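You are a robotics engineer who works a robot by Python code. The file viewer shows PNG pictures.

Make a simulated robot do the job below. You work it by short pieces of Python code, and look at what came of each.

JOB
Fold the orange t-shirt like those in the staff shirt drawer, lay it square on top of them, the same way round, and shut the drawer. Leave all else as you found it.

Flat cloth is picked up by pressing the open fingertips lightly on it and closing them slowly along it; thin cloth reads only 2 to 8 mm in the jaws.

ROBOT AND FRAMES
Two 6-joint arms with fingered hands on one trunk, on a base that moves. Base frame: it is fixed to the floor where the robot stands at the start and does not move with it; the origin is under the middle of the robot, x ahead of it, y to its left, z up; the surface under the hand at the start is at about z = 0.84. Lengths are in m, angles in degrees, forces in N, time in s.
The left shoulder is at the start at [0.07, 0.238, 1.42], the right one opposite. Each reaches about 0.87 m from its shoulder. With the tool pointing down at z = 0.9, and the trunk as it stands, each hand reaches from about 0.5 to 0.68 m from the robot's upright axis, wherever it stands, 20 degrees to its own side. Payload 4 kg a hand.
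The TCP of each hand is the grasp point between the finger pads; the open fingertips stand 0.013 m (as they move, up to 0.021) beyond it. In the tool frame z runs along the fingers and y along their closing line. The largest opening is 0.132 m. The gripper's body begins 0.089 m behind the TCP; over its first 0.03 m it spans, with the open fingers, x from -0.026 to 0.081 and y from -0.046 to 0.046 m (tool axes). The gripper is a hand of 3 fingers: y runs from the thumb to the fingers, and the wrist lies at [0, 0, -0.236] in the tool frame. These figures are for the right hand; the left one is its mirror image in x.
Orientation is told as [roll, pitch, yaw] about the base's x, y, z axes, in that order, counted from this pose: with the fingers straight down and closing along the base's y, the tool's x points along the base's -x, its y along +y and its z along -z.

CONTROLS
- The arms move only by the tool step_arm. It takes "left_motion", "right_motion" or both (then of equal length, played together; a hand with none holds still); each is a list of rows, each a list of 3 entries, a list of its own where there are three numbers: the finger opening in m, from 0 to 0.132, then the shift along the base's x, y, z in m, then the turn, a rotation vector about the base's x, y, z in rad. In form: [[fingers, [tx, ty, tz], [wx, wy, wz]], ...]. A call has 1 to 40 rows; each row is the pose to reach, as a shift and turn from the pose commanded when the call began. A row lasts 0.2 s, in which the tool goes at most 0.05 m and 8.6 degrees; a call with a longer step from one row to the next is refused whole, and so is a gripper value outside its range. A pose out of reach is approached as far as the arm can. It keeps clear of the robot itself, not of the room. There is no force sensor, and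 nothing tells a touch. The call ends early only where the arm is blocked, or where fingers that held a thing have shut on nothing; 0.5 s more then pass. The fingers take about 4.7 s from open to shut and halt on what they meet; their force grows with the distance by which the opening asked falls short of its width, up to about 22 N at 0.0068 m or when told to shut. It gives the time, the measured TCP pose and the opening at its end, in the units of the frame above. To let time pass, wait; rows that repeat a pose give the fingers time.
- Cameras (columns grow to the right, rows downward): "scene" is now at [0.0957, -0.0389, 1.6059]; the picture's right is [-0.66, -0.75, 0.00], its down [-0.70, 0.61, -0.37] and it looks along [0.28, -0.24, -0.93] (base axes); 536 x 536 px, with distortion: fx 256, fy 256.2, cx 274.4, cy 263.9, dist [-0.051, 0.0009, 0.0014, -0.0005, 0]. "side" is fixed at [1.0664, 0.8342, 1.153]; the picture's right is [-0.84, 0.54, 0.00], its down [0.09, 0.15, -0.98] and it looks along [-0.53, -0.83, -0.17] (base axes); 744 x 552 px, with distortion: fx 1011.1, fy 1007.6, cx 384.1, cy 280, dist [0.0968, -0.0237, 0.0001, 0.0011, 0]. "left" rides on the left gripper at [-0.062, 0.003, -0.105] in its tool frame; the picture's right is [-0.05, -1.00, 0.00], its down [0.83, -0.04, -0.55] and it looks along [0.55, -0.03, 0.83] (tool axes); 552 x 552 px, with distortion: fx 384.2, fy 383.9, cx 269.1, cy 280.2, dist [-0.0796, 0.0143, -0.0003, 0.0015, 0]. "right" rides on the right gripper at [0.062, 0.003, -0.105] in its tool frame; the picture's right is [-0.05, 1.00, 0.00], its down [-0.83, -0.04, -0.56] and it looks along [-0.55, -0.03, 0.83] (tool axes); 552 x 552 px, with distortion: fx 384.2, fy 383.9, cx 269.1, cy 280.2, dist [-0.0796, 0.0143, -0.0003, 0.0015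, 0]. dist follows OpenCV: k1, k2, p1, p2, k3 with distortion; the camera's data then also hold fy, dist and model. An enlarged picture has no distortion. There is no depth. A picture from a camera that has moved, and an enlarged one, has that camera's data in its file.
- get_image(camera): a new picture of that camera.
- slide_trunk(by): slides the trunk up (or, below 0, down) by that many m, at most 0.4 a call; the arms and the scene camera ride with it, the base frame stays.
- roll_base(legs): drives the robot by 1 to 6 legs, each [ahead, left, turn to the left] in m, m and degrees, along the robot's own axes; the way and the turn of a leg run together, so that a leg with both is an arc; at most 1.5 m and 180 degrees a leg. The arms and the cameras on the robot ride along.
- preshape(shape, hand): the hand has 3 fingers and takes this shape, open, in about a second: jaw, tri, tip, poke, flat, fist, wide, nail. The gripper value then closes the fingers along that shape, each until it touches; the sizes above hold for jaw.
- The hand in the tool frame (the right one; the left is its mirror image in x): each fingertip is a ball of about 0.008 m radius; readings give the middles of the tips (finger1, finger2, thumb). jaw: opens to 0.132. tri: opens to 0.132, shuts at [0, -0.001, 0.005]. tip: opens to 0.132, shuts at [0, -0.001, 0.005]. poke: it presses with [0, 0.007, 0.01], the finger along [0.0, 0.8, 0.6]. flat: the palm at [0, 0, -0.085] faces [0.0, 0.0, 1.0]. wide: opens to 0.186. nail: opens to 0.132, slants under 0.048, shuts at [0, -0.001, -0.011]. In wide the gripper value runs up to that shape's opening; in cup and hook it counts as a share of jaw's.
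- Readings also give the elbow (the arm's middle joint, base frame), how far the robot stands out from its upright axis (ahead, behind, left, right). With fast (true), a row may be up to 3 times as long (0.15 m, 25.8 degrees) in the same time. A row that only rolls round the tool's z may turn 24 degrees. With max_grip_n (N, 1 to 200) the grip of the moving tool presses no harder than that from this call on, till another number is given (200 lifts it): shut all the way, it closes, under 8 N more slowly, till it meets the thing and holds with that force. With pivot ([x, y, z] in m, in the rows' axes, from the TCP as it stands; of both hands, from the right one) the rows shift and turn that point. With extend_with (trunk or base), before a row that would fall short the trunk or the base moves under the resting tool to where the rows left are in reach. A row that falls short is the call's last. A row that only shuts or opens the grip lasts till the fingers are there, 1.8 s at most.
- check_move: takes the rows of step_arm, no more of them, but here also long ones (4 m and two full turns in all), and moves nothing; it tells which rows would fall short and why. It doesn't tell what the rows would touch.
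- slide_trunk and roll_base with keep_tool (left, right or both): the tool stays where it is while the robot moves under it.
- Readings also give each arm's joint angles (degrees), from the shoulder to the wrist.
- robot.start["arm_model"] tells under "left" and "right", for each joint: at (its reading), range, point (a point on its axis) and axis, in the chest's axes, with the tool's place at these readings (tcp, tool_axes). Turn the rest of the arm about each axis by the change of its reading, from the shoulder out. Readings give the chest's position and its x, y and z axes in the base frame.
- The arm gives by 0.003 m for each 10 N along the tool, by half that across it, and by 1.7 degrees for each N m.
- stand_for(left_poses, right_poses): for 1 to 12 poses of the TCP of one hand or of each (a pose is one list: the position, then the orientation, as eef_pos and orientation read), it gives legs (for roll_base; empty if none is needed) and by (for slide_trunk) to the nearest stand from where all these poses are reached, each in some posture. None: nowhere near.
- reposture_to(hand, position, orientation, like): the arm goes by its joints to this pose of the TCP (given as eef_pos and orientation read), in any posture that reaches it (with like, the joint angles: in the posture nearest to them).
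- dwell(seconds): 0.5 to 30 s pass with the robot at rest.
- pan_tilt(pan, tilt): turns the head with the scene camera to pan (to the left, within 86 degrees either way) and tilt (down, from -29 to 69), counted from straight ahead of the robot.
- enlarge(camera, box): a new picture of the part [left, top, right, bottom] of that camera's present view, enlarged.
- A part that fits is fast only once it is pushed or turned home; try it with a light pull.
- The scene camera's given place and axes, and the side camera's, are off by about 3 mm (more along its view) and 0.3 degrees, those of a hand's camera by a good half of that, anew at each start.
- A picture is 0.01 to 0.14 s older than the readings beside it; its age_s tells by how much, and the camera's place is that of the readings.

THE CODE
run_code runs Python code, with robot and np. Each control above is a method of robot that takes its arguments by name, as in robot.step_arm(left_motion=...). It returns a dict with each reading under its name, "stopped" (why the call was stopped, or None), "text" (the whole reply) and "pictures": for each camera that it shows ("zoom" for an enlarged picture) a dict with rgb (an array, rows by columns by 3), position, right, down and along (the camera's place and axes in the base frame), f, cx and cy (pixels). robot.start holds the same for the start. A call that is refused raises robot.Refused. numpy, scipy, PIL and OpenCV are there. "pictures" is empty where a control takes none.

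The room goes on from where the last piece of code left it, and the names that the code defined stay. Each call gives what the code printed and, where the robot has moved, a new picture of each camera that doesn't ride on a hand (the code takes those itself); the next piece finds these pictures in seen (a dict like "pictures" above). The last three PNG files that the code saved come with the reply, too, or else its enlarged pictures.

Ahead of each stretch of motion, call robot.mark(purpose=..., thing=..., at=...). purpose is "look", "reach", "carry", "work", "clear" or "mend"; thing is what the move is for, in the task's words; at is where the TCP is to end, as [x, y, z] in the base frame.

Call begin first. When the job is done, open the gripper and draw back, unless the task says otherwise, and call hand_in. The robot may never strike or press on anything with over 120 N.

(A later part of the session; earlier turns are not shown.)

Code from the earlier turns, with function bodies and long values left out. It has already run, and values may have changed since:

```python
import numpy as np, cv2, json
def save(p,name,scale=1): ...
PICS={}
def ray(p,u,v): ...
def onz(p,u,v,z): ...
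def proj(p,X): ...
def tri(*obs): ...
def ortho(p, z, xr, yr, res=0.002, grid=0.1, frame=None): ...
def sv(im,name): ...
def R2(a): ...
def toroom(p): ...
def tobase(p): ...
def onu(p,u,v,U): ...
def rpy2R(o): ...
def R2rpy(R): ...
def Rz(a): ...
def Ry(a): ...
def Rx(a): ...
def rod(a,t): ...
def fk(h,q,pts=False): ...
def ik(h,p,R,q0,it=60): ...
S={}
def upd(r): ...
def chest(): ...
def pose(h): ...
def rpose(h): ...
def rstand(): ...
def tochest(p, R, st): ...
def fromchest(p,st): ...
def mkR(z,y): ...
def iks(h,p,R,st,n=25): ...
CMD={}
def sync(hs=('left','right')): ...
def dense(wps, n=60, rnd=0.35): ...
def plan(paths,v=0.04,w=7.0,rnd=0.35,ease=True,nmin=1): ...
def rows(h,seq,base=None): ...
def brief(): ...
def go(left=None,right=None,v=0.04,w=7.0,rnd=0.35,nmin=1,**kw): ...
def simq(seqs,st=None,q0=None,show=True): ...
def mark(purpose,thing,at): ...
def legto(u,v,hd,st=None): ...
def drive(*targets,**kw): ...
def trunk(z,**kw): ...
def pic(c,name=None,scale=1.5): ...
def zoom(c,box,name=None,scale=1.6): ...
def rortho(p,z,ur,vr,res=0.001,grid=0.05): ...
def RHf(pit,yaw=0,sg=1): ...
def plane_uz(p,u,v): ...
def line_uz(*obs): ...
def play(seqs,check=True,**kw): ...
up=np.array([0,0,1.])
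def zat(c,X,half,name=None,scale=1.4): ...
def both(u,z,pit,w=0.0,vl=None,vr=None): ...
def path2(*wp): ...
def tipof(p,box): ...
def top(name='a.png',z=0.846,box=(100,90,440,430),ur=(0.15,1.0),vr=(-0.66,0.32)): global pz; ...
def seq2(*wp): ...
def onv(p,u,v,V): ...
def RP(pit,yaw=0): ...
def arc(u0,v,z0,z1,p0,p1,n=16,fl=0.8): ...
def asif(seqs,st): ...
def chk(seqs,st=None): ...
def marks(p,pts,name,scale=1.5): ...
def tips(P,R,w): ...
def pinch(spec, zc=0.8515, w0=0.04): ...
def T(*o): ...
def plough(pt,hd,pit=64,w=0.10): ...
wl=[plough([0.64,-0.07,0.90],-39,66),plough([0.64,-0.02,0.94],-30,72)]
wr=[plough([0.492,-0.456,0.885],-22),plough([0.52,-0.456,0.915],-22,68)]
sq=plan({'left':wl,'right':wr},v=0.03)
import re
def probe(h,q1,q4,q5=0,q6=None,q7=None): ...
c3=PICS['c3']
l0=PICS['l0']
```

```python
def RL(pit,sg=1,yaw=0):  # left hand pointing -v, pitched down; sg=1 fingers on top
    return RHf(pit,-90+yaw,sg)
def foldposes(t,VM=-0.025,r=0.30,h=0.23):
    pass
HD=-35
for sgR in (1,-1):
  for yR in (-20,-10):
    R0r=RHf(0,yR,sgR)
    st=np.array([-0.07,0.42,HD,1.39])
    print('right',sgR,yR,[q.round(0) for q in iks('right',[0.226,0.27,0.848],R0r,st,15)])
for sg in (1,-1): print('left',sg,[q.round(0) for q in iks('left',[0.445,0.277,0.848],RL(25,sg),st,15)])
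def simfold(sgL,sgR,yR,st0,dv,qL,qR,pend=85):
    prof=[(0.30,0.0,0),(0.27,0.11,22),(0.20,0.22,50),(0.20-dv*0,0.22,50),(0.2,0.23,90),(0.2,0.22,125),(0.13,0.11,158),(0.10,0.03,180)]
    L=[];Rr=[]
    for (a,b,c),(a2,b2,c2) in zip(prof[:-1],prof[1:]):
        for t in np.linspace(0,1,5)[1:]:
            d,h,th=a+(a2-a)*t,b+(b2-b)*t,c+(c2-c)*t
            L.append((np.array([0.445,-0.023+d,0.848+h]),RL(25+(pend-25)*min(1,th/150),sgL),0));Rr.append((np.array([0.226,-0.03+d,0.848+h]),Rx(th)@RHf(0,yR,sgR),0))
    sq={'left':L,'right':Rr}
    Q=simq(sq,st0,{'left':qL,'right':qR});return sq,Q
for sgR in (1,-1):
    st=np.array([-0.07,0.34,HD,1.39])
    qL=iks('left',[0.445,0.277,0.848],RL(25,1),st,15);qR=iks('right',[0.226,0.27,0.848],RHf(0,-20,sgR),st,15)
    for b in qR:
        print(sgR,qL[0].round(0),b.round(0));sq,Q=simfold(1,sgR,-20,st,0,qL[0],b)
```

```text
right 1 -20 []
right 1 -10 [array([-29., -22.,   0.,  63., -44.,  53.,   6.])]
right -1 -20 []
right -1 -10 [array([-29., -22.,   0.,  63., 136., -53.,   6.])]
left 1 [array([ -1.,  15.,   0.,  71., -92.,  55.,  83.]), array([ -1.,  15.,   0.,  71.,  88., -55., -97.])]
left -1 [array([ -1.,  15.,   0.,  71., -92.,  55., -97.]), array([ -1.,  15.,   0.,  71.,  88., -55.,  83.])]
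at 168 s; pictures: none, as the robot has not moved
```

```python
L1=0.3217;L2=0.317
def armq(h,W):  # wrist in chest frame -> approx q1,q2,q4, margin
    s=1 if h=='left' else -1
    d=np.array([W[0]-0.067,s*W[1]-0.238,W[2]]);D=np.linalg.norm(d)
    if D>L1+L2-0.012: return None,-(D-(L1+L2-0.012))*300
    q4=np.arccos(np.clip((D*D-L1*L1-L2*L2)/(2*L1*L2),-1,1));a=L1+L2*np.cos(q4);b=L2*np.sin(q4)
    if abs(d[1])>a: return None,-30
    q2=np.arcsin(d[1]/a);q1=np.arctan2(d[0],-d[2])-np.arctan2(b,a*np.cos(q2))
    q1,q2,q4=np.degrees([q1,q2,q4]);lim=np.interp(q1,[-40,-15,20,30,45,55],[8.5,10,10,12.5,16.5,19])
    return (q1,q2,q4),min(q2+lim,(140-q4)/2,(q4-25)/3,q1+55)
def foldpath(yR,pend,hh=0.22):
    prof=[(0.30,0.0,0),(0.275,0.10,20),(0.20,hh,50),(0.0,hh+0.01,90),(-0.20,hh,130),(-0.275,0.11,160),(-0.30,0.03,180)]
    out=[]
    for d,h,th in prof:
        out.append(((np.array([0.445,-0.023+d,0.848+h]),RL(np.interp(th,[0,50,130,180],[25,45,70,pend]),1)),(np.array([0.226,-0.03+d,0.848+h]),Rx(th)@RHf(0,yR,1))))
    return out
def marg(ps,st):
    m=99
    for pl_,pr_ in ps:
        for h,(p,R) in (('left',pl_),('right',pr_)):
            W=tochest(p-0.236*R[:,2],R,st)[0];m=min(m,armq(h,W)[1])
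    return m
import itertools
for hd in (-45,-55,-62,-70):
  ext=0.13*abs(np.cos(np.radians(hd)))+0.11*abs(np.sin(np.radians(hd)))+0.10
  for yR in (0,-15):
    fp=foldpath(yR,85);best=[]
    for ps in (fp[:3],fp[4:]):
        b=max(((marg(ps,(u,v,hd,z)),u,v,z) for u in np.arange(-0.16,0.28-ext,0.02) for v in np.arange(-0.2,1.0,0.03) for z in (1.33,1.37)))
        best.append(np.round(b,2))
    print(hd,yR,best)
```

```text
-45 0 [array([ 7.59, -0.1 ,  0.67,  1.33]), array([-0.61, -0.04,  0.1 ,  1.33])]
-45 -15 [array([ 5.3 , -0.08,  0.7 ,  1.33]), array([-0.59, -0.04,  0.07,  1.37])]
-55 0 [array([ 8.19, -0.04,  0.7 ,  1.33]), array([ 2.59, -0.  ,  0.13,  1.33])]
-55 -15 [array([ 7.39, -0.04,  0.76,  1.33]), array([ 2.73, -0.02,  0.13,  1.33])]
-62 0 [array([8.14, 0.02, 0.7 , 1.33]), array([3.53, 0.02, 0.16, 1.37])]
-62 -15 [array([7.45, 0.02, 0.76, 1.33]), array([3.48, 0.02, 0.16, 1.33])]
-70 0 [array([4.43, 0.02, 0.73, 1.33]), array([-0.83,  0.02,  0.22,  1.33])]
-70 -15 [array([3.33, 0.02, 0.79, 1.33]), array([-6.5 ,  0.02,  0.16,  1.33])]
at 168 s; pictures: none, as the robot has not moved
```

```python
def foldseq(yR,sgL,sgR,prof,pend=82):
    L=[];Rr=[]
    for (a,b,c),(a2,b2,c2) in zip(prof[:-1],prof[1:]):
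        for t in np.linspace(0,1,6)[1:]:
            d,h,th=a+(a2-a)*t,b+(b2-b)*t,c+(c2-c)*t
            L.append((np.array([0.445,-0.023+d,0.848+h]),RL(np.interp(th,[0,75,180],[25,55,pend]),sgL),0));Rr.append((np.array([0.226,-0.03+d,0.848+h]),Rx(th)@RHf(0,yR,sgR),0))
    return {'left':L,'right':Rr}
D=0.40
prof=[(0.30,0.0,0),(0.275,0.10,25),(0.19,0.22,75),(-0.21+D,0.22,75),(-0.275+D,0.12,150),(-0.30+D,0.03,180)]
res=[]
for hd in (-52,-56,-60,-64):
  for yR in (0,-10,-20):
    sq=foldseq(yR,1,1,prof);ps=list(zip([x[:2] for x in sq['left'][::4]+sq['left'][-1:]],[x[:2] for x in sq['right'][::4]+sq['right'][-1:]]))
    ext=0.13*abs(np.cos(np.radians(hd)))+0.11*abs(np.sin(np.radians(hd)))+0.10
    b=max(((marg(ps,(u,v,hd,z)),u,v,z) for u in np.arange(-0.1,0.28-ext,0.02) for v in np.arange(0.45,0.8,0.02) for z in (1.31,1.35)))
    print(hd,yR,np.round(b,2))
```

```text
-52 0 [0.11 0.   0.57 1.31]
-52 -10 [-3.09  0.    0.57  1.35]
-52 -20 [-8.3   0.    0.59  1.35]
-56 0 [0.69 0.   0.57 1.35]
-56 -10 [-3.47  0.    0.59  1.35]
-56 -20 [-9.36  0.    0.61  1.35]
-60 0 [0.32 0.   0.59 1.35]
-60 -10 [-4.12  0.    0.61  1.35]
-60 -20 [-10.79   0.     0.63   1.31]
-64 0 [0.93 0.02 0.61 1.35]
-64 -10 [-2.89  0.02  0.63  1.31]
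-64 -20 [-11.02   0.02   0.63   1.31]
at 168 s; pictures: none, as the robot has not moved
```

```python
D=0.46
prof=[(0.30,0.0,0),(0.283,0.09,25),(0.228,0.19,70),(-0.232+D,0.19,70),(-0.283+D,0.10,150),(-0.30+D,0.03,180)]
for hd in (-54,-58,-62):
  for yR in (10,0):
    sq=foldseq(yR,1,1,prof);ps=list(zip([x[:2] for x in sq['left'][::4]+sq['left'][-1:]],[x[:2] for x in sq['right'][::4]+sq['right'][-1:]]))
    ext=0.13*abs(np.cos(np.radians(hd)))+0.11*abs(np.sin(np.radians(hd)))+0.10
    b=max(((marg(ps,(u,v,hd,z)),u,v,z) for u in np.arange(-0.06,0.28-ext,0.02) for v in np.arange(0.55,0.72,0.02) for z in (1.31,1.35)))
    print(hd,yR,np.round(b,2))
st=np.array([0.0,0.61,-58,1.35])
for sgL,sgR in ((1,1),(-1,-1)):
    sq=foldseq(0,sgL,sgR,prof)
    qL=iks('left',*sq['left'][0][:2],st,15);qR=iks('right',*sq['right'][0][:2],st,15)
    for a in qL: print('L',sgL,a.round(0));simq({'left':sq['left']},st,{'left':a})
    for a in qR: print('R',sgR,a.round(0));simq({'right':sq['right']},st,{'right':a})
```

```text
-54 10 [ 4.61 -0.02  0.59  1.31]
-54 0 [ 3.01 -0.02  0.61  1.31]
-58 10 [5.64 0.   0.61 1.31]
-58 0 [4.55 0.   0.63 1.31]
-62 10 [6.7  0.02 0.63 1.31]
-62 0 [5.62 0.02 0.65 1.31]
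L 1 [-13.  13.   0.  96.  64. -35. -61.]
left n 25 maxerr 0.0000 maxstep 9.1 min [-13. -10.   0.  53.  -4. -98. -61.] max [ 39.  14.   0. 114.  64. -35. -25.] end [ 39. -10.   0.  53.  -4. -86. -26.]
R 1 [-15.  -6.   0.  78. -80.  61.  64.]
right n 25 maxerr 0.3067 maxstep 13.7 min [-19.  -7.   0.  61. -96.  58.  64.] max [  4.   3.   0. 110. -73.  63. 172.] end [  4.   3.   0.  61. -73.  63. 172.]
R 1 [ -15.   -6.    0.   78.  100.  -61. -116.]
right n 25 maxerr 0.0000 maxstep 13.6 min [ -19.   -7.    0.   61.   84.  -62. -116.] max [  4.   3.   0. 110. 107. -58.  63.] end [  4.   3.   0.  61. 107. -62.  63.]
L -1 [ -13.   13.    0.   96. -116.   35.  -61.]
left n 25 maxerr 0.1213 maxstep 9.1 min [ -13.  -10.    0.   56. -164.   35.  -61.] max [  39.   14.    0.  114. -116.   99.  -25.] end [  39.  -10.    0.   56. -164.   89.  -26.]
L -1 [-13.  13.   0.  96.  64. -35. 119.]
left n 25 maxerr 0.0000 maxstep 9.1 min [-13. -10.   0.  53.  -4. -98. 119.] max [ 39.  14.   0. 114.  64. -35. 155.] end [ 39. -10.   0.  53.  -4. -86. 154.]
R -1 [ -15.   -6.    0.   78.  -80.   61. -116.]
right n 25 maxerr 0.0000 maxstep 13.6 min [ -19.   -7.    0.   61.  -96.   58. -116.] max [  4.   3.   0. 110. -73.  63.  63.] end [  4.   3.   0.  61. -73.  63.  63.]
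R -1 [-15.  -6.   0.  78. 100. -61.  64.]
right n 25 maxerr 0.3067 maxstep 13.6 min [-19.  -7.   0.  61.  84. -63.  64.] max [  4.   3.   0. 110. 107. -58. 172.] end [  4.   3.   0.  61. 107. -63. 172.]
at 168 s; pictures: none, as the robot has not moved
```

```python
mark('reach','orange t-shirt',[0.597,-0.437,0.856])
drive((0.03,-0.11,0))
RS=RP(90,72)
AL=np.array([0.595,0.09,0.8555]);AR=np.array([0.597,-0.437,0.8555])
dz=S['chest position'][2]-1.39
sq=plan({'left':[(AL+(0.05+dz)*up,RS,0.128)],'right':[(AR+(0.05+dz)*up,RS,0.128)]},v=0.03,nmin=6);simq(sq)
play(sq);trunk(1.39)
dirn=np.array([-0.263,0.12,0]);dirn/=np.linalg.norm(dirn)
def s2(offs): return {'left':[(AL+o,RS,0.128) for o in offs],'right':[(AR+o,RS,0.128) for o in offs]}
top('a.png')
mark('work','orange t-shirt',AR+0.03*dirn)
sq=s2([z*up for z in (0.036,0.02,0.01,0.004,0)]+[d*dirn for d in (0.004,0.012,0.022,0.03)]);simq(sq)
play(sq);brief()
top('b.png');zs=zoom('side',[100,240,500,490],'c.png',1.4)
```

```text
left n 6 maxerr 0.0000 maxstep 3.6 min [ 27.  -5.   0.  72.  -5. -99. 151.] max [ 28.  -5.   0.  73.   4. -84. 164.] end [ 27.  -5.   0.  72.  -5. -99. 164.]
right n 6 maxerr 0.0000 maxstep 8.0 min [   2.   -1.    0.   69.  -10.  -98. -166.] max [  29.   11.    0.  102.   10.  -84. -158.] end [  29.   11.    0.   69.   10.  -98. -166.]
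left n 9 maxerr 0.0000 maxstep 3.2 min [  21.   -5.    0.   63.   -5. -100.  163.] max [ 27.  -4.   0.  73.  -3. -90. 164.] end [ 21.  -4.   0.  72.  -3. -93. 163.]
right n 9 maxerr 0.0000 maxstep 3.3 min [  23.   10.    0.   59.    9.  -98. -168.] max [  29.   11.    0.   69.   10.  -88. -166.] end [  23.   10.    0.   69.    9.  -92. -166.]
left [0.5684 0.102  0.8565] rpy [ 0.2 -0.1 71.7] w 0.1278 err [ 0.0007 -0.0005  0.001 ] q [21.5, -3.4, 0.0, 72.1, -3.3, -93.6, 163.0]
right [ 0.57   -0.4247  0.8567] rpy [ 0.1  0.1 71.9] w 0.1269 err [ 0.0003 -0.0001  0.0012] q [22.7, 9.6, 0.0, 69.4, 8.8, -92.4, -165.5]
stand [ 0.0352 -0.1065 -0.2     1.3905] t 175.6 stopped None
at 176 s; pictures: scene, side, a.png, b.png, c.png
```

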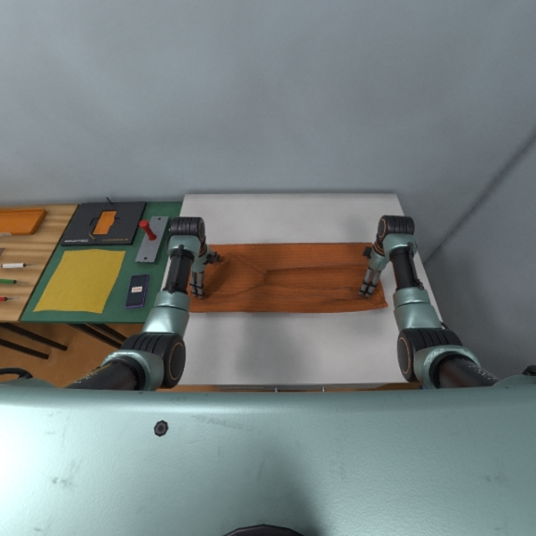

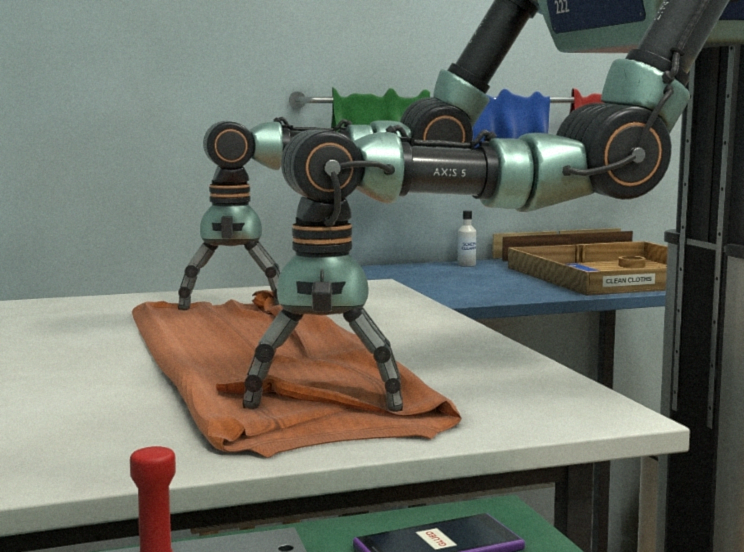

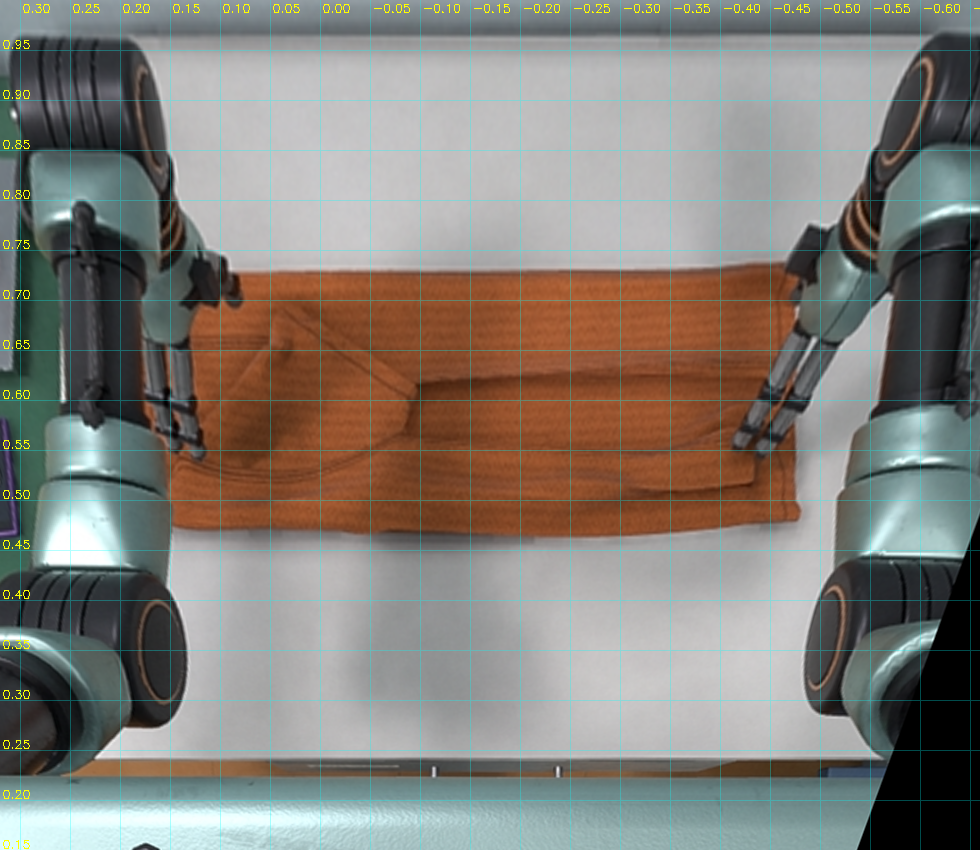

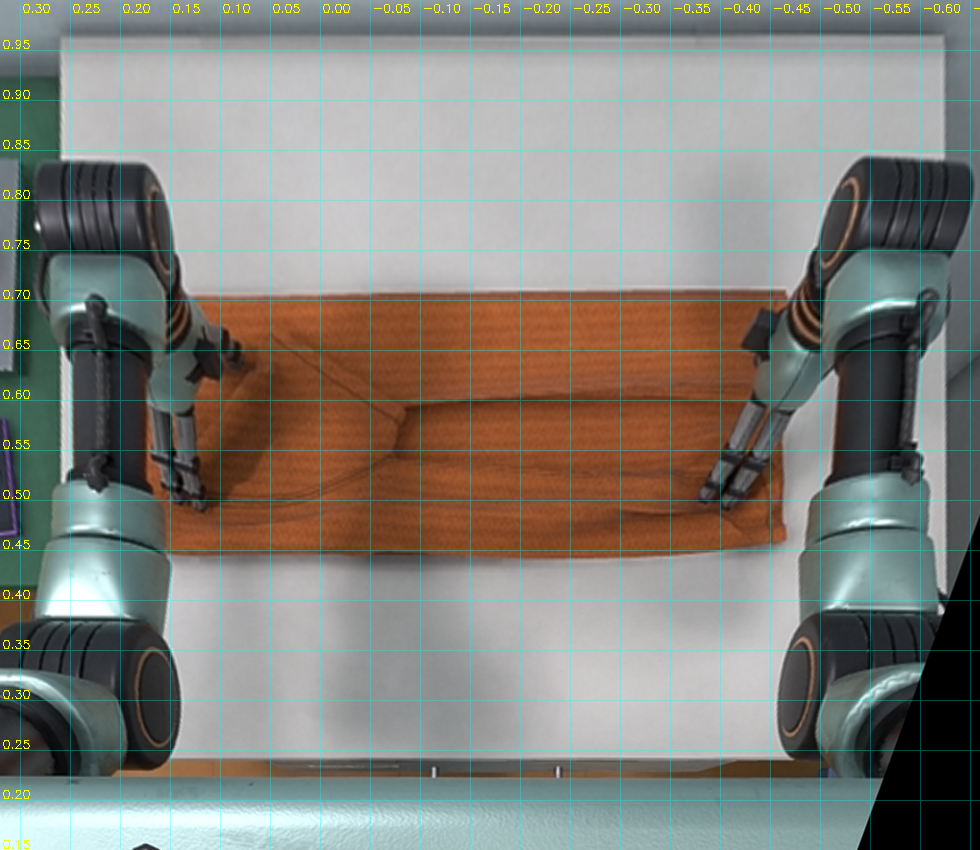

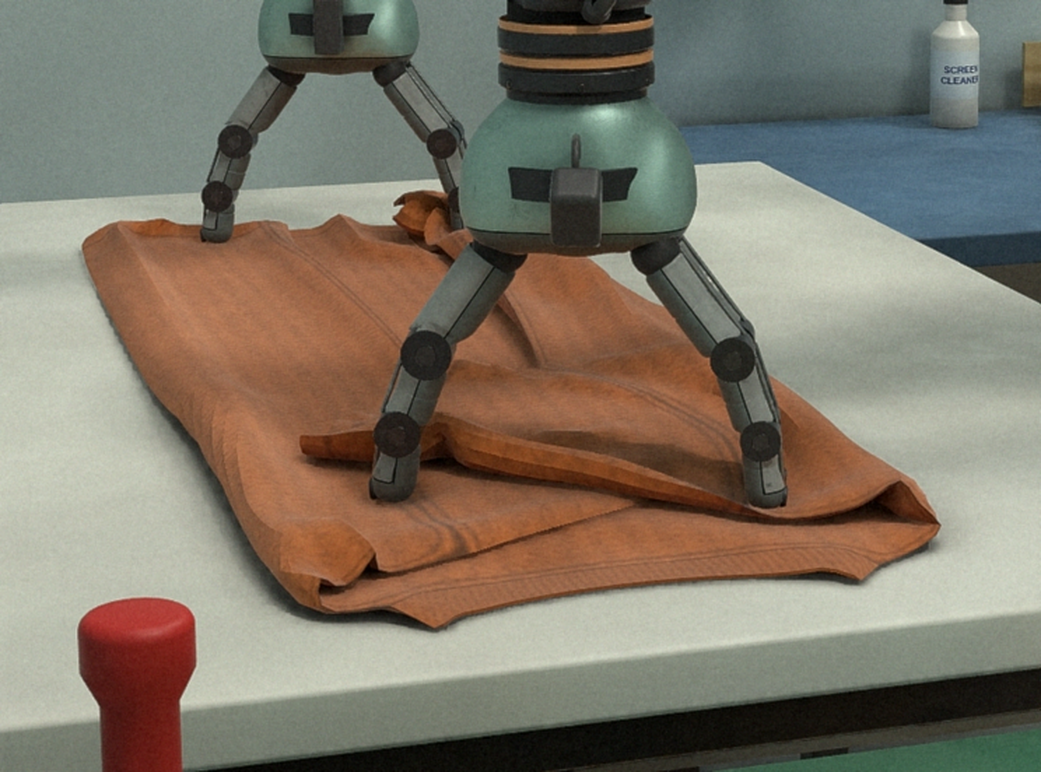

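```python
o=np.array([-0.266,0.12,-0.001])
mark('work','orange t-shirt',AR+o)
o1=0.05*dirn-0.001*up
sq=plan({'left':[(AL+o1,RS,0.128),(AL+o,RS,0.128)],'right':[(AR+o1,RS,0.128),(AR+o,RS,0.128)]},v=0.018);simq(sq)
play(sq);brief()
top('a.png',box=(100,130,440,470),ur=(0.1,0.7),vr=(-0.6,0.4));pl=pic('left','b.png');zs=zoom('side',[300,260,744,552],'c.png',1.4)
```

```text
left n 17 maxerr 0.0027 maxstep 4.1 min [-24.  -3.   0.  72.  -3. -99. 162.] max [ 22.  23.   0. 117.  21. -92. 172.] end [-24.  23.   0. 117.  21. -92. 172.]
right n 17 maxerr 0.0000 maxstep 4.4 min [ -22.   -8.    0.   69.   -7.  -99. -166.] max [  23.   10.    0.  119.    9.  -92. -161.] end [ -22.   -8.    0.  119.   -7.  -96. -166.]
left [0.3297 0.21   0.8561] rpy [ 0.1 -0.1 71.7] w 0.128 err [ 0.0007 -0.      0.0016] q [-23.3, 23.5, 0.0, 117.4, 21.3, -92.3, 172.5]
right [ 0.3317 -0.3164  0.8566] rpy [ 0.   0.  71.9] w 0.1287 err [0.0007 0.0006 0.0021] q [-21.5, -8.8, 0.0, 118.7, -8.2, -96.9, -166.3]
stand [ 0.0352 -0.1064 -0.2     1.3905] t 179.7 stopped None
at 180 s; pictures: scene, side, a.png, b.png, c.png
```

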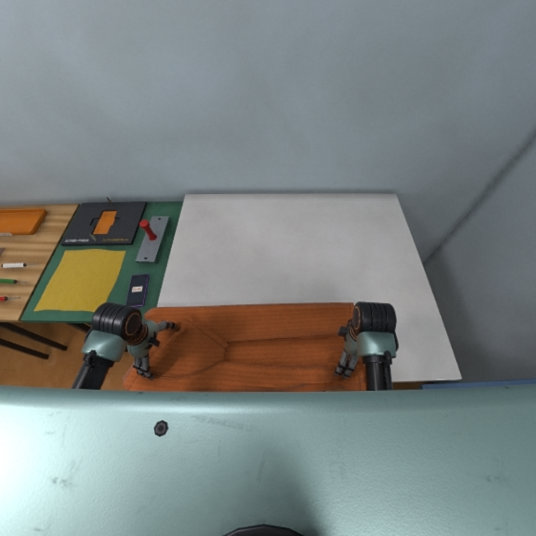

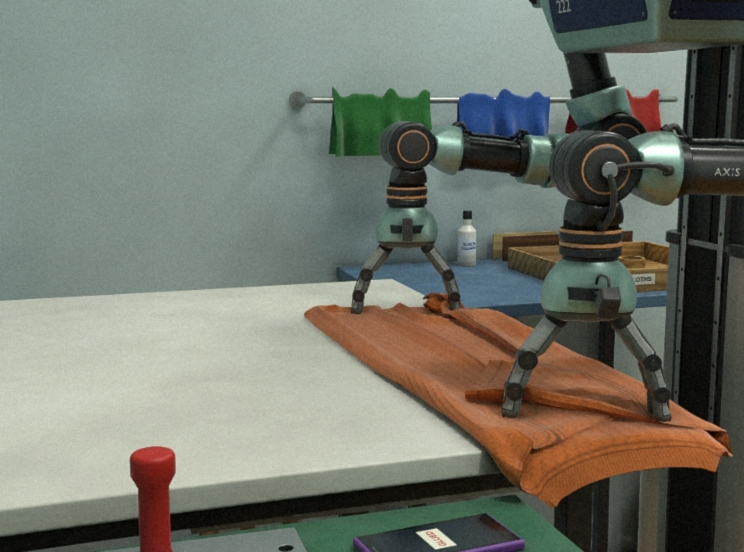

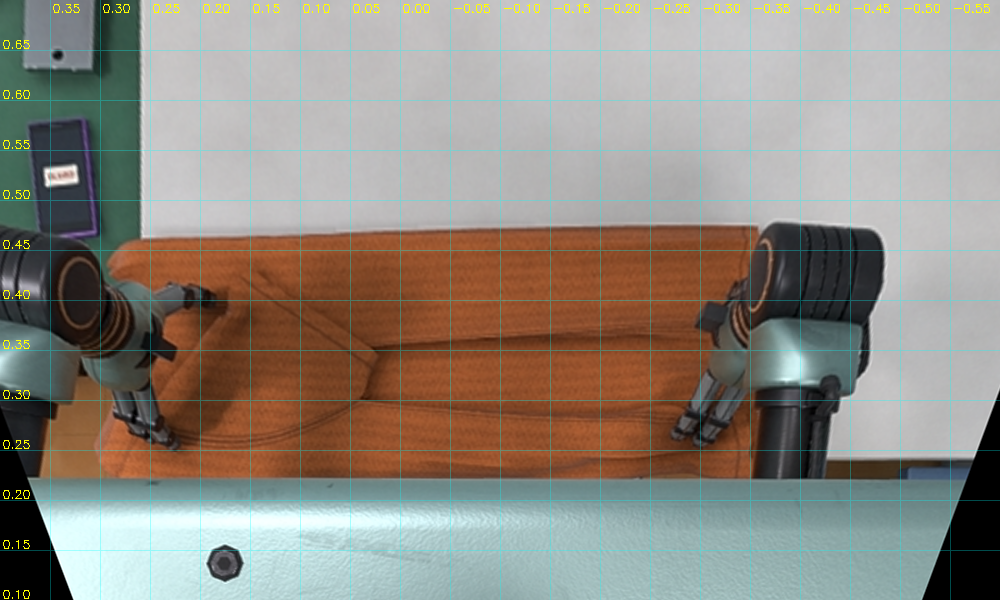

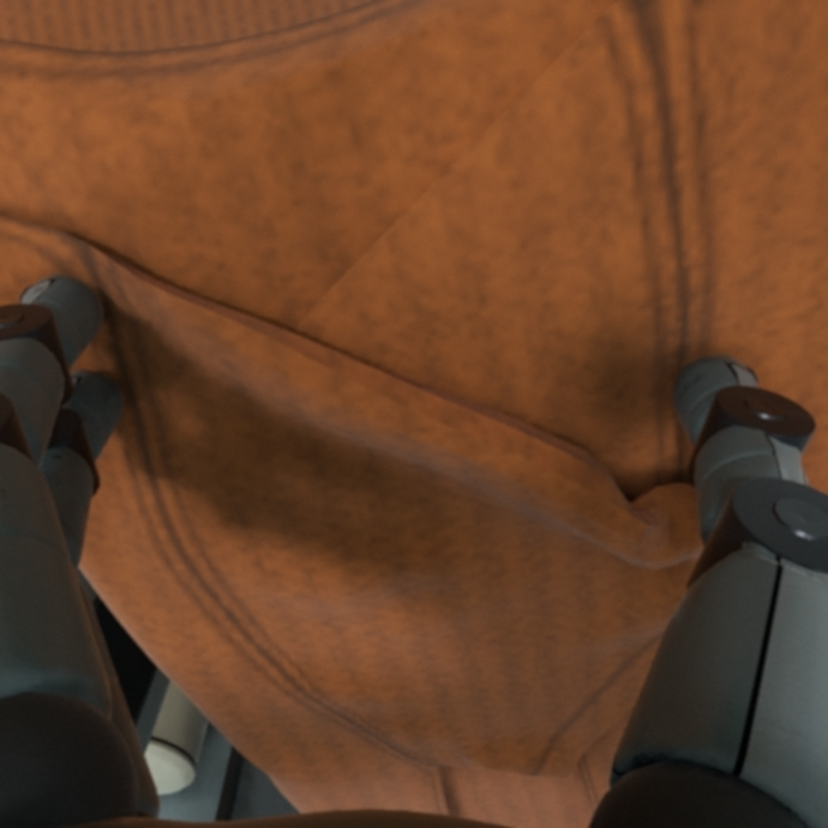

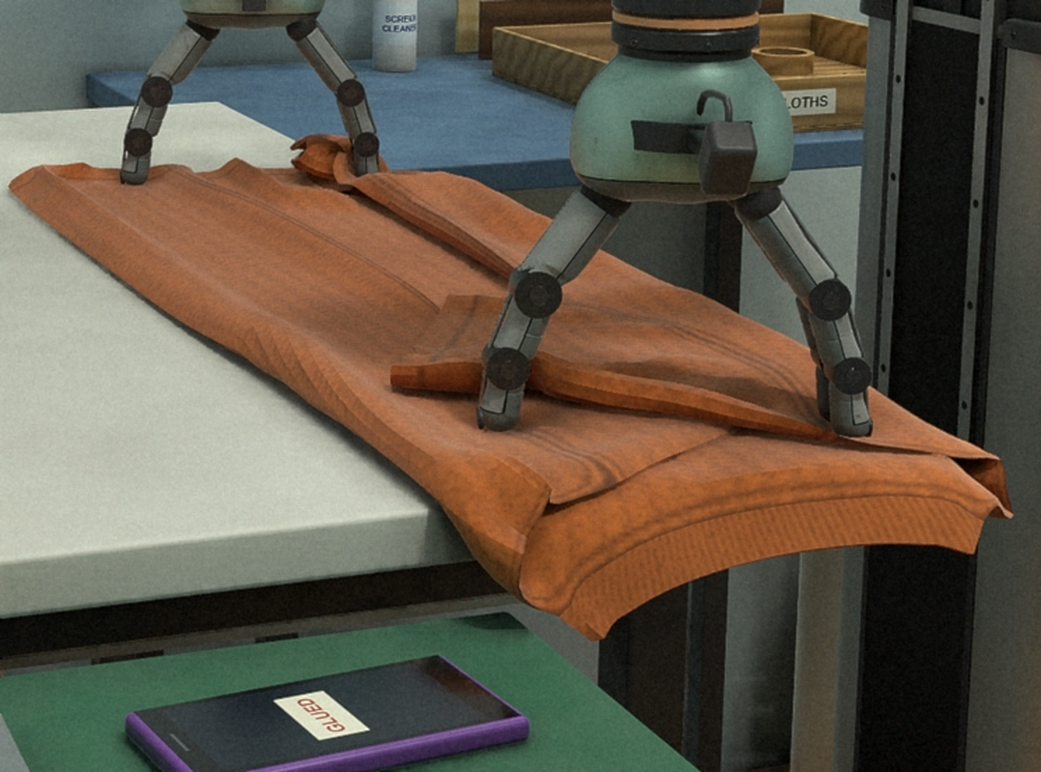

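```python
sync()
STF=np.array([0.0,0.62,-58,1.33])
RLg=RL(30,-1);RRg=RHf(0,0,1)
preL=(np.array([0.44,0.36,0.93]),RLg,0.06);preR=(np.array([0.15,0.27,0.92]),RRg,0.06)
a=asif({'left':[preL],'right':[preR]},STF)
pL,pR=CMD['left'][0],CMD['right'][0]
print(a['left'][0][0],a['right'][0][0])
sq=plan({'left':[(pL+0.07*up,RP(90,66),0.12),a['left'][0]],'right':[(pR+np.array([0,-0.01,0.07]),RP(90,66),0.12),a['right'][0]]},v=0.035,w=7.5);simq(sq)
print('lowest z',min(x[0][2] for x in sq['right'][4:]))
chk(sq)
```

```text
[0.4896 0.1274 0.9905] [ 0.4113 -0.166   0.9805]
left n 21 maxerr 0.0378 maxstep 6.1 min [ -31.   24.    0.  117.   21. -104.  150.] max [-20.  45.   0. 132.  56. -32. 172.] end [-28.  35.   0. 121.  56. -32. 150.]
right n 21 maxerr 0.0000 maxstep 13.3 min [ -27.  -13.    0.  101.  -13. -114. -166.] max [ -14.   22.    0.  129.  104.  -58. -104.] end [ -27.    4.    0.  101.  104.  -58. -108.]
lowest z 0.9322585521502156
left hand would fall short: row 2, 4, 5, 6, 7, 8, 9, 10, 11, 12, 13, 14, 15, 16, 17, 18 (row 2: joint 6 at its end (1 is at the shoulder); short by 0.02 m and 1.0 degrees; another posture of the arm reaches the last pose; with extend_with the robot looks for a place from which the rows are in reach)
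right hand would fall short: row 3 (row 3: the arm would meet the robot's body; short by 0.023 m and 2.0 degrees; another posture of the arm reaches the last pose; with extend_with the robot looks for a place from which the rows are in reach)
at 180 s; pictures: scene, side
```

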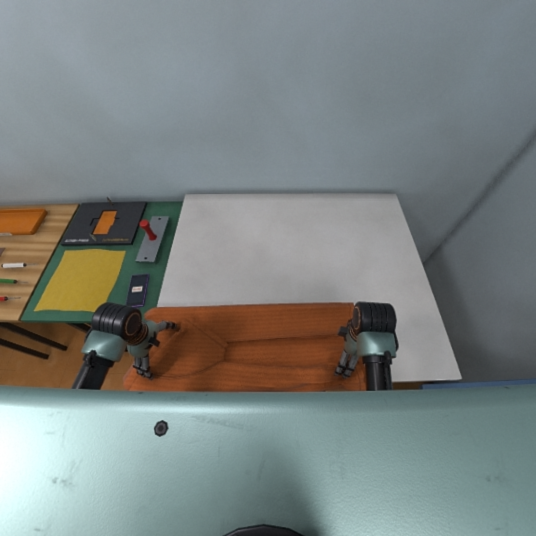

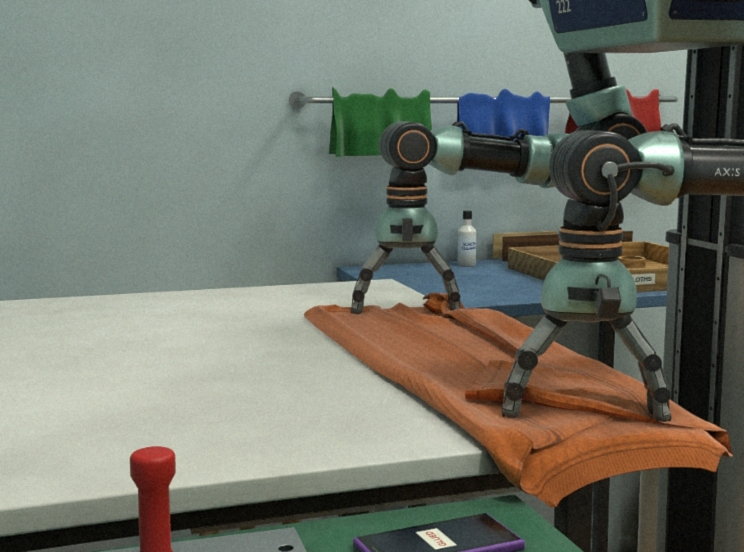

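```python
def jplan(qs,ws,v=0.038,w=7.0):
    cur=rstand();Rc=Rz(cur[2]);paths={}
    for h,q1 in qs.items():
        q0=np.array(S[h+'_joint angles'],float);p0,R0_=fk(h,q0);p0=fromchest(p0,cur);dp=CMD[h][0]-p0;L=[]
        for t in np.linspace(0,1,21)[1:]:
            p,R=fk(h,q0+(np.array(q1)-q0)*t);L.append((fromchest(p,cur)+dp*(1-t),Rc@R,CMD[h][2]+(ws[h]-CMD[h][2])*min(1,t*2)))
        paths[h]=L
    return plan(paths,v,w,rnd=0)
mark('clear','orange t-shirt',CMD['right'][0]+0.07*up)
trunk(1.46)
qL,e1=ik('left',*tochest(*preL[:2],STF),[-28,35,0,121,56,-32,150]);qR,e2=ik('right',*tochest(*preR[:2],STF),[-27,4,0,101,104,-58,-108]);print(qL,qR,e1,e2)
sq=jplan({'left':qL,'right':qR},{'left':0.06,'right':0.06});simq(sq)
print([min(x[0][2] for x in s) for s in sq.values()])
mark('reach','orange t-shirt',preR[0])
play(sq)
drive(tuple(STF[:3]));brief()
upd(robot.pan_tilt(pan=15,tilt=58))
pl=pic('left','b.png');pr=pic('right','c.png')
```

```text
[-27.9048  34.6456   0.     120.7281  55.524  -31.7754 150.3612] [ -26.7562    4.375     0.      101.4506  103.7453  -58.4036 -107.9536] 5.419349026915336e-07 4.9136962325909055e-08
left n 21 maxerr 0.0000 maxstep 3.6 min [-28.  23.   0. 117.  21. -92. 150.] max [-24.  35.   0. 121.  56. -32. 172.] end [-28.  35.   0. 121.  56. -32. 150.]
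right n 21 maxerr 0.0000 maxstep 6.7 min [ -27.   -9.    0.  101.   -8.  -96. -166.] max [ -22.    4.    0.  118.  104.  -58. -108.] end [ -27.    4.    0.  101.  104.  -58. -108.]
[np.float64(0.9227415274627658), np.float64(0.9145174783828277)]
left [0.4353 0.3654 1.0606] rpy [-60.1  -0.1   0.6] w 0.0598 err [0. 0. 0.] q [-27.5, 34.9, 0.0, 120.7, 55.7, -31.8, 150.4]
right [0.1464 0.2731 1.0498] rpy [ 89.9  -0.1 -89.2] w 0.0601 err [0. 0. 0.] q [-26.5, 4.3, 0.0, 101.7, 103.1, -58.4, -107.5]
stand [ -0.0088   0.6223 -57.2      1.4597] t 191.5 stopped None
at 193 s; pictures: scene, side, b.png, c.png
```

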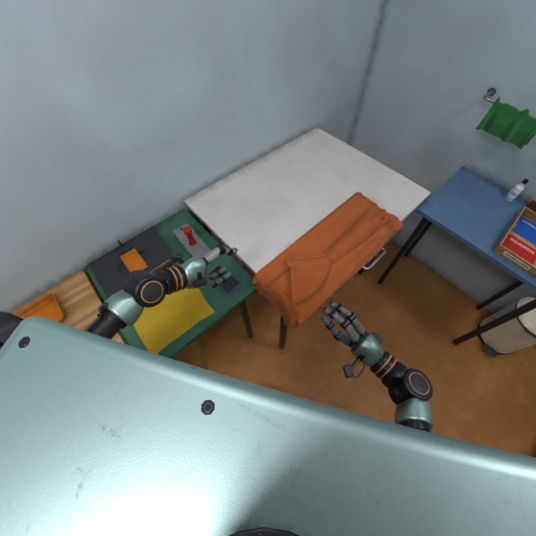

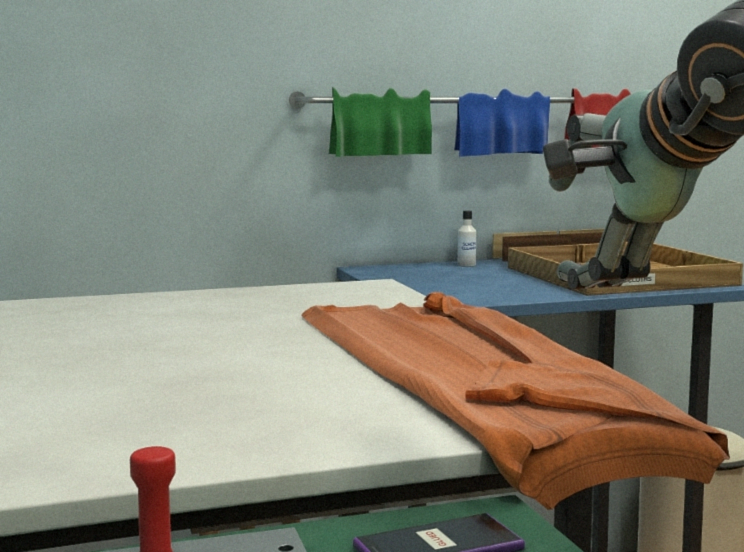

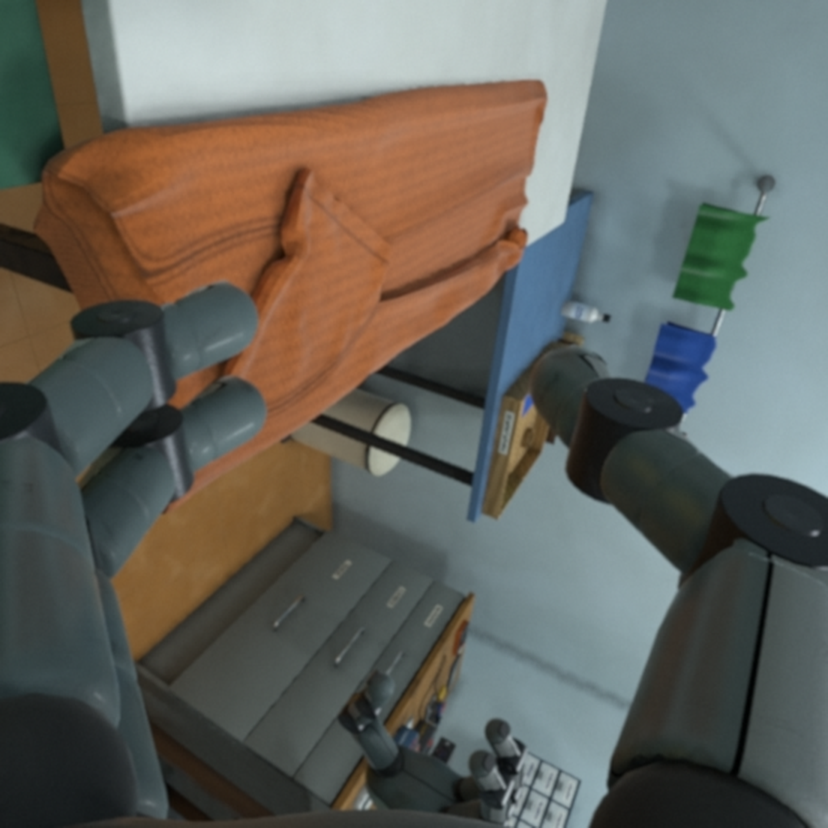

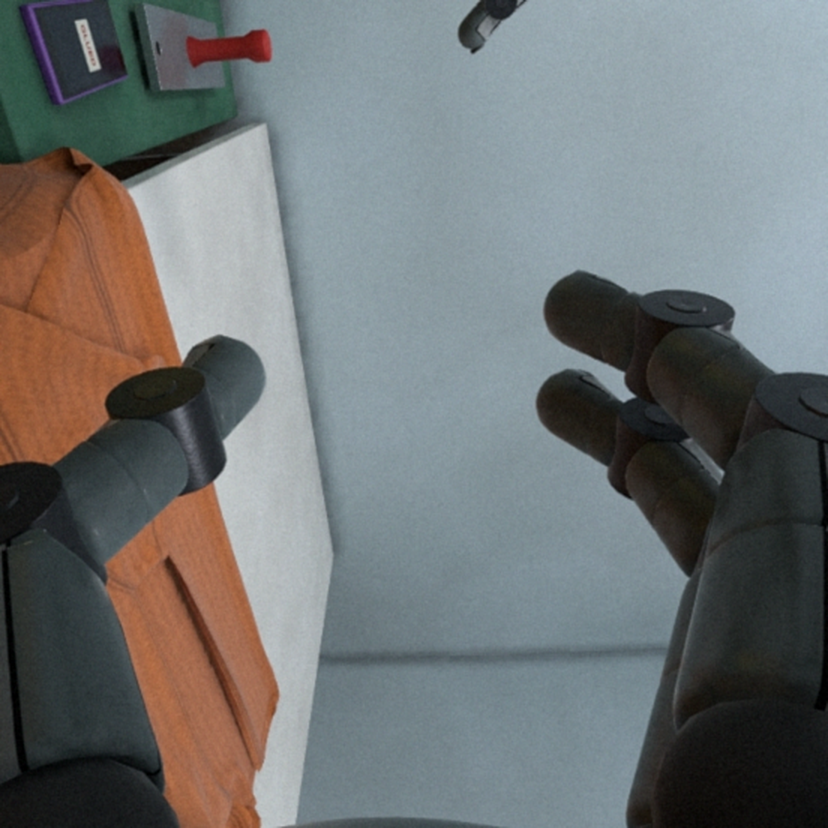

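```python
mark('reach','orange t-shirt',preR[0])
plA=pl;prA=pr
zA=zoom('scene',[235,245,335,345])
trunk(1.33);brief()
pl=pic('left');pr=pic('right')
sv(np.hstack([pl['rgb'],pr['rgb']]),'a.png')
ps=pic('scene');uv=proj(ps,tobase([0.335,0.26,0.83]))[0]
zB=zoom('scene',[uv[0]-65,uv[1]-65,uv[0]+65,uv[1]+65],'b.png',1.8)
zs=zoom('side',[460,350,744,552],'c.png',1.4)
```

```text
left [0.4356 0.367  0.9315] rpy [-60.1  -0.1   0.6] w 0.0598 err [0. 0. 0.] q [-27.6, 35.0, 0.0, 120.8, 55.6, -31.8, 150.7]
right [0.1469 0.2748 0.921 ] rpy [ 89.9  -0.2 -89.2] w 0.0601 err [0. 0. 0.] q [-26.5, 4.2, 0.0, 101.8, 103.1, -58.5, -107.5]
stand [ -0.0088   0.6224 -57.2      1.3301] t 194.8 stopped None
at 195 s; pictures: scene, side, a.png, b.png, c.png
```

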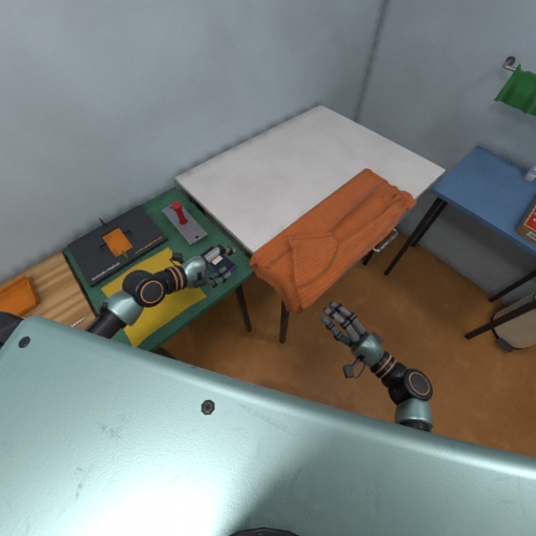

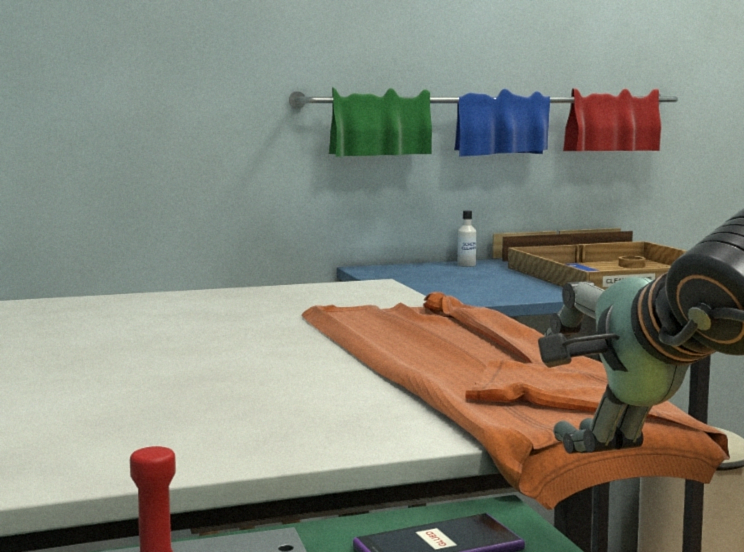

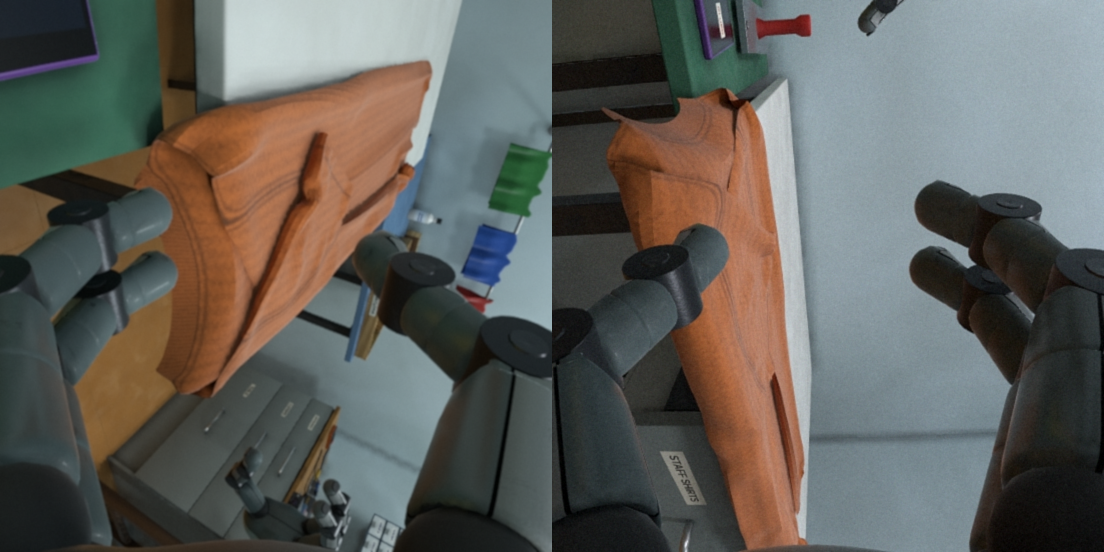

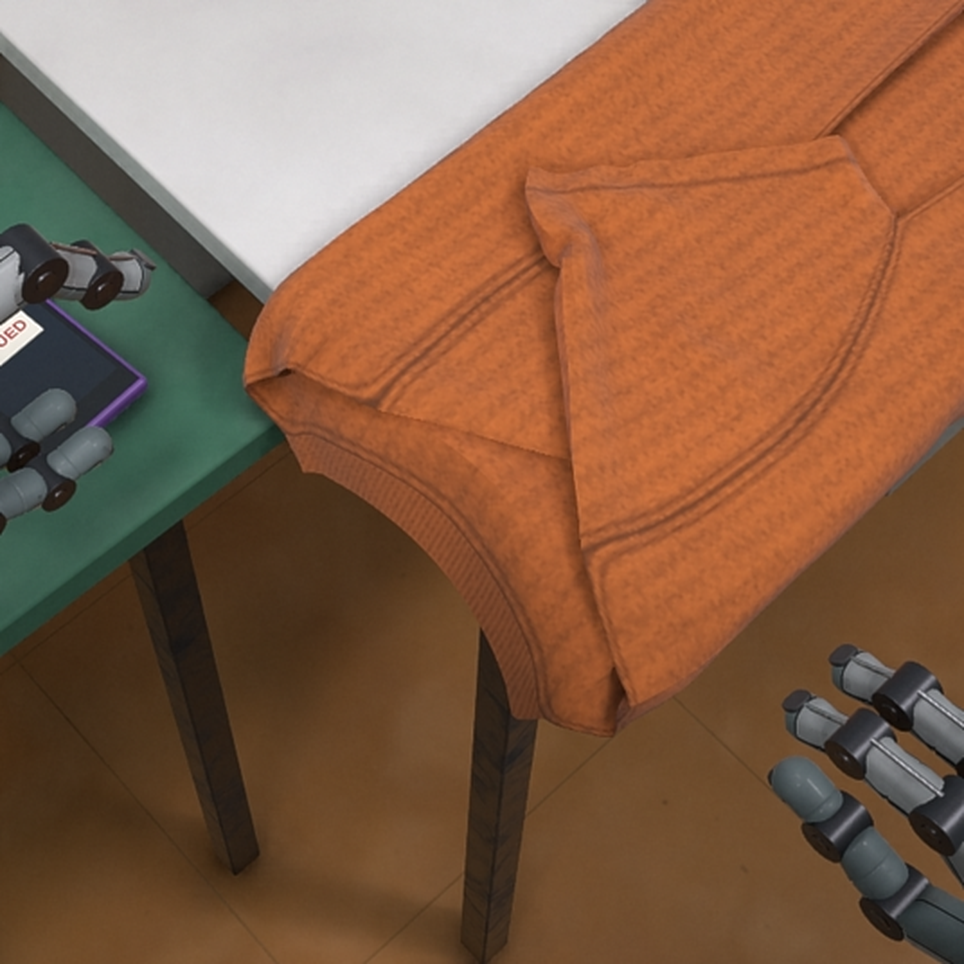

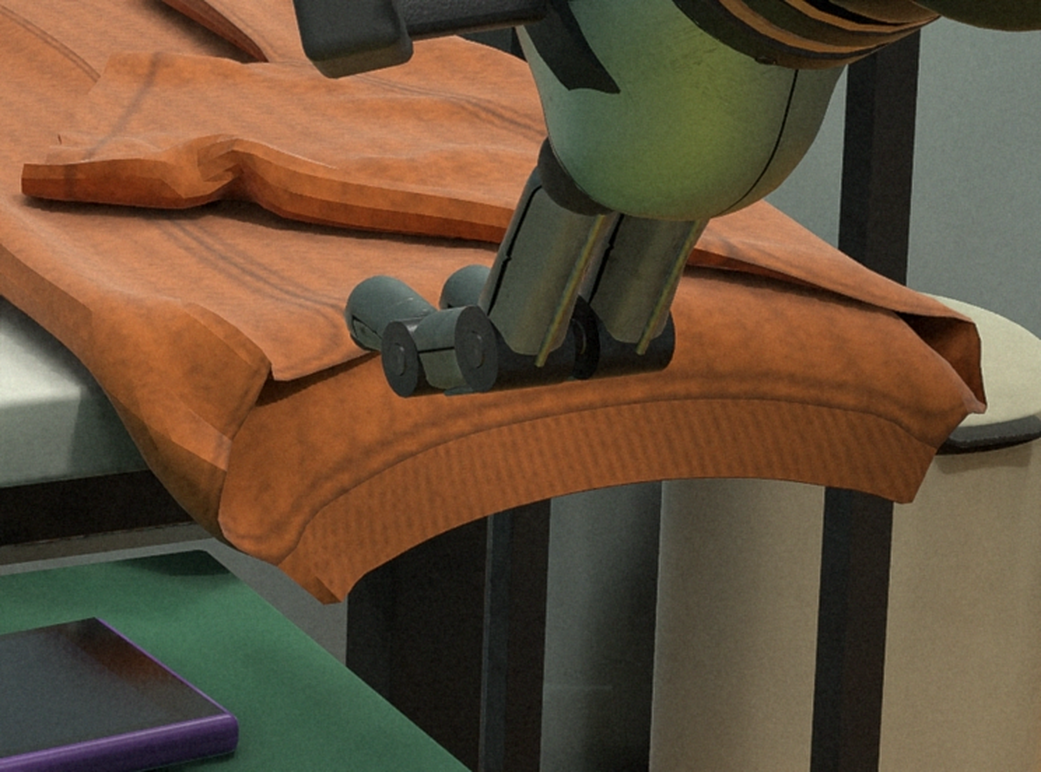

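```python
print('far collar pt',T((zB,304,471,1.8),(zs,335,603,1.4)))
print('near collar pt',T((zB,512,717,1.8),(zs,912,502,1.4),(pr,603-552,108,1)))
print('far corner',T((zB,245,385,1.8),(zs,222,515,1.4),(pl,155,142,1)))
print('far flap kink',T((zB,290,370,1.8),(zs,270,368,1.4),(pl,212,178,1)))
print('near corner low',T((zB,614,735,1.8),(zs,985,410,1.4),(pr,608-552,160,1)))
print('near corner top',T((zB,630,708,1.8),(zs,975,322,1.4),(pr,650-552,172,1)))
print('near shoulder pt',T((zB,582,545,1.8),(pr,722-552,188,1)))
print('far neck',T((zB,285,432,1.8),(zs,285,565,1.4)))
print('table corner edge',toroom(onz(zB,200/1.8,225/1.8,0.84)))
for u,v in [(700,675),(780,595),(900,480)]: print('near edge',toroom(onz(zB,u/1.8,v/1.8,0.845)))
for u,v in [(255,320),(300,268),(400,188)]: print('far edge',toroom(onz(zB,u/1.8,v/1.8,0.847)))
pz=zoom('scene',[220,130,440,350]);sv(rortho(pz,0.848,(0.12,0.56),(-0.45,0.38)),'a.png')
```

```text
far collar pt (array([0.4103, 0.2984, 0.7901]), [0.001, 0.001])
near collar pt (array([0.2587, 0.3128, 0.8038]), [0.0021, 0.001, 0.0027])
far corner (array([0.4438, 0.3013, 0.8202]), [0.0023, 0.0015, 0.002])
far flap kink (array([0.4246, 0.2895, 0.8493]), [0.0012, 0.0013, 0.001])
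near corner low (array([0.2228, 0.2928, 0.8177]), [0.0015, 0.0011, 0.0024])
near corner top (array([0.2218, 0.2863, 0.8383]), [0.0025, 0.0002, 0.0025])
near shoulder pt (array([0.2791, 0.257 , 0.8555]), [0.0028, 0.0028])
far neck (array([0.4245, 0.2966, 0.8019]), [0.0004, 0.0004])
table corner edge [0.515  0.2675 0.84  ]
near edge [0.2119 0.2615 0.845 ]
near edge [0.214 0.213 0.845]
near edge [0.2156 0.1376 0.845 ]
far edge [0.4546 0.2846 0.847 ]
far edge [0.4624 0.2524 0.847 ]
far edge [0.4657 0.1902 0.847 ]
at 195 s; pictures: a.png
```

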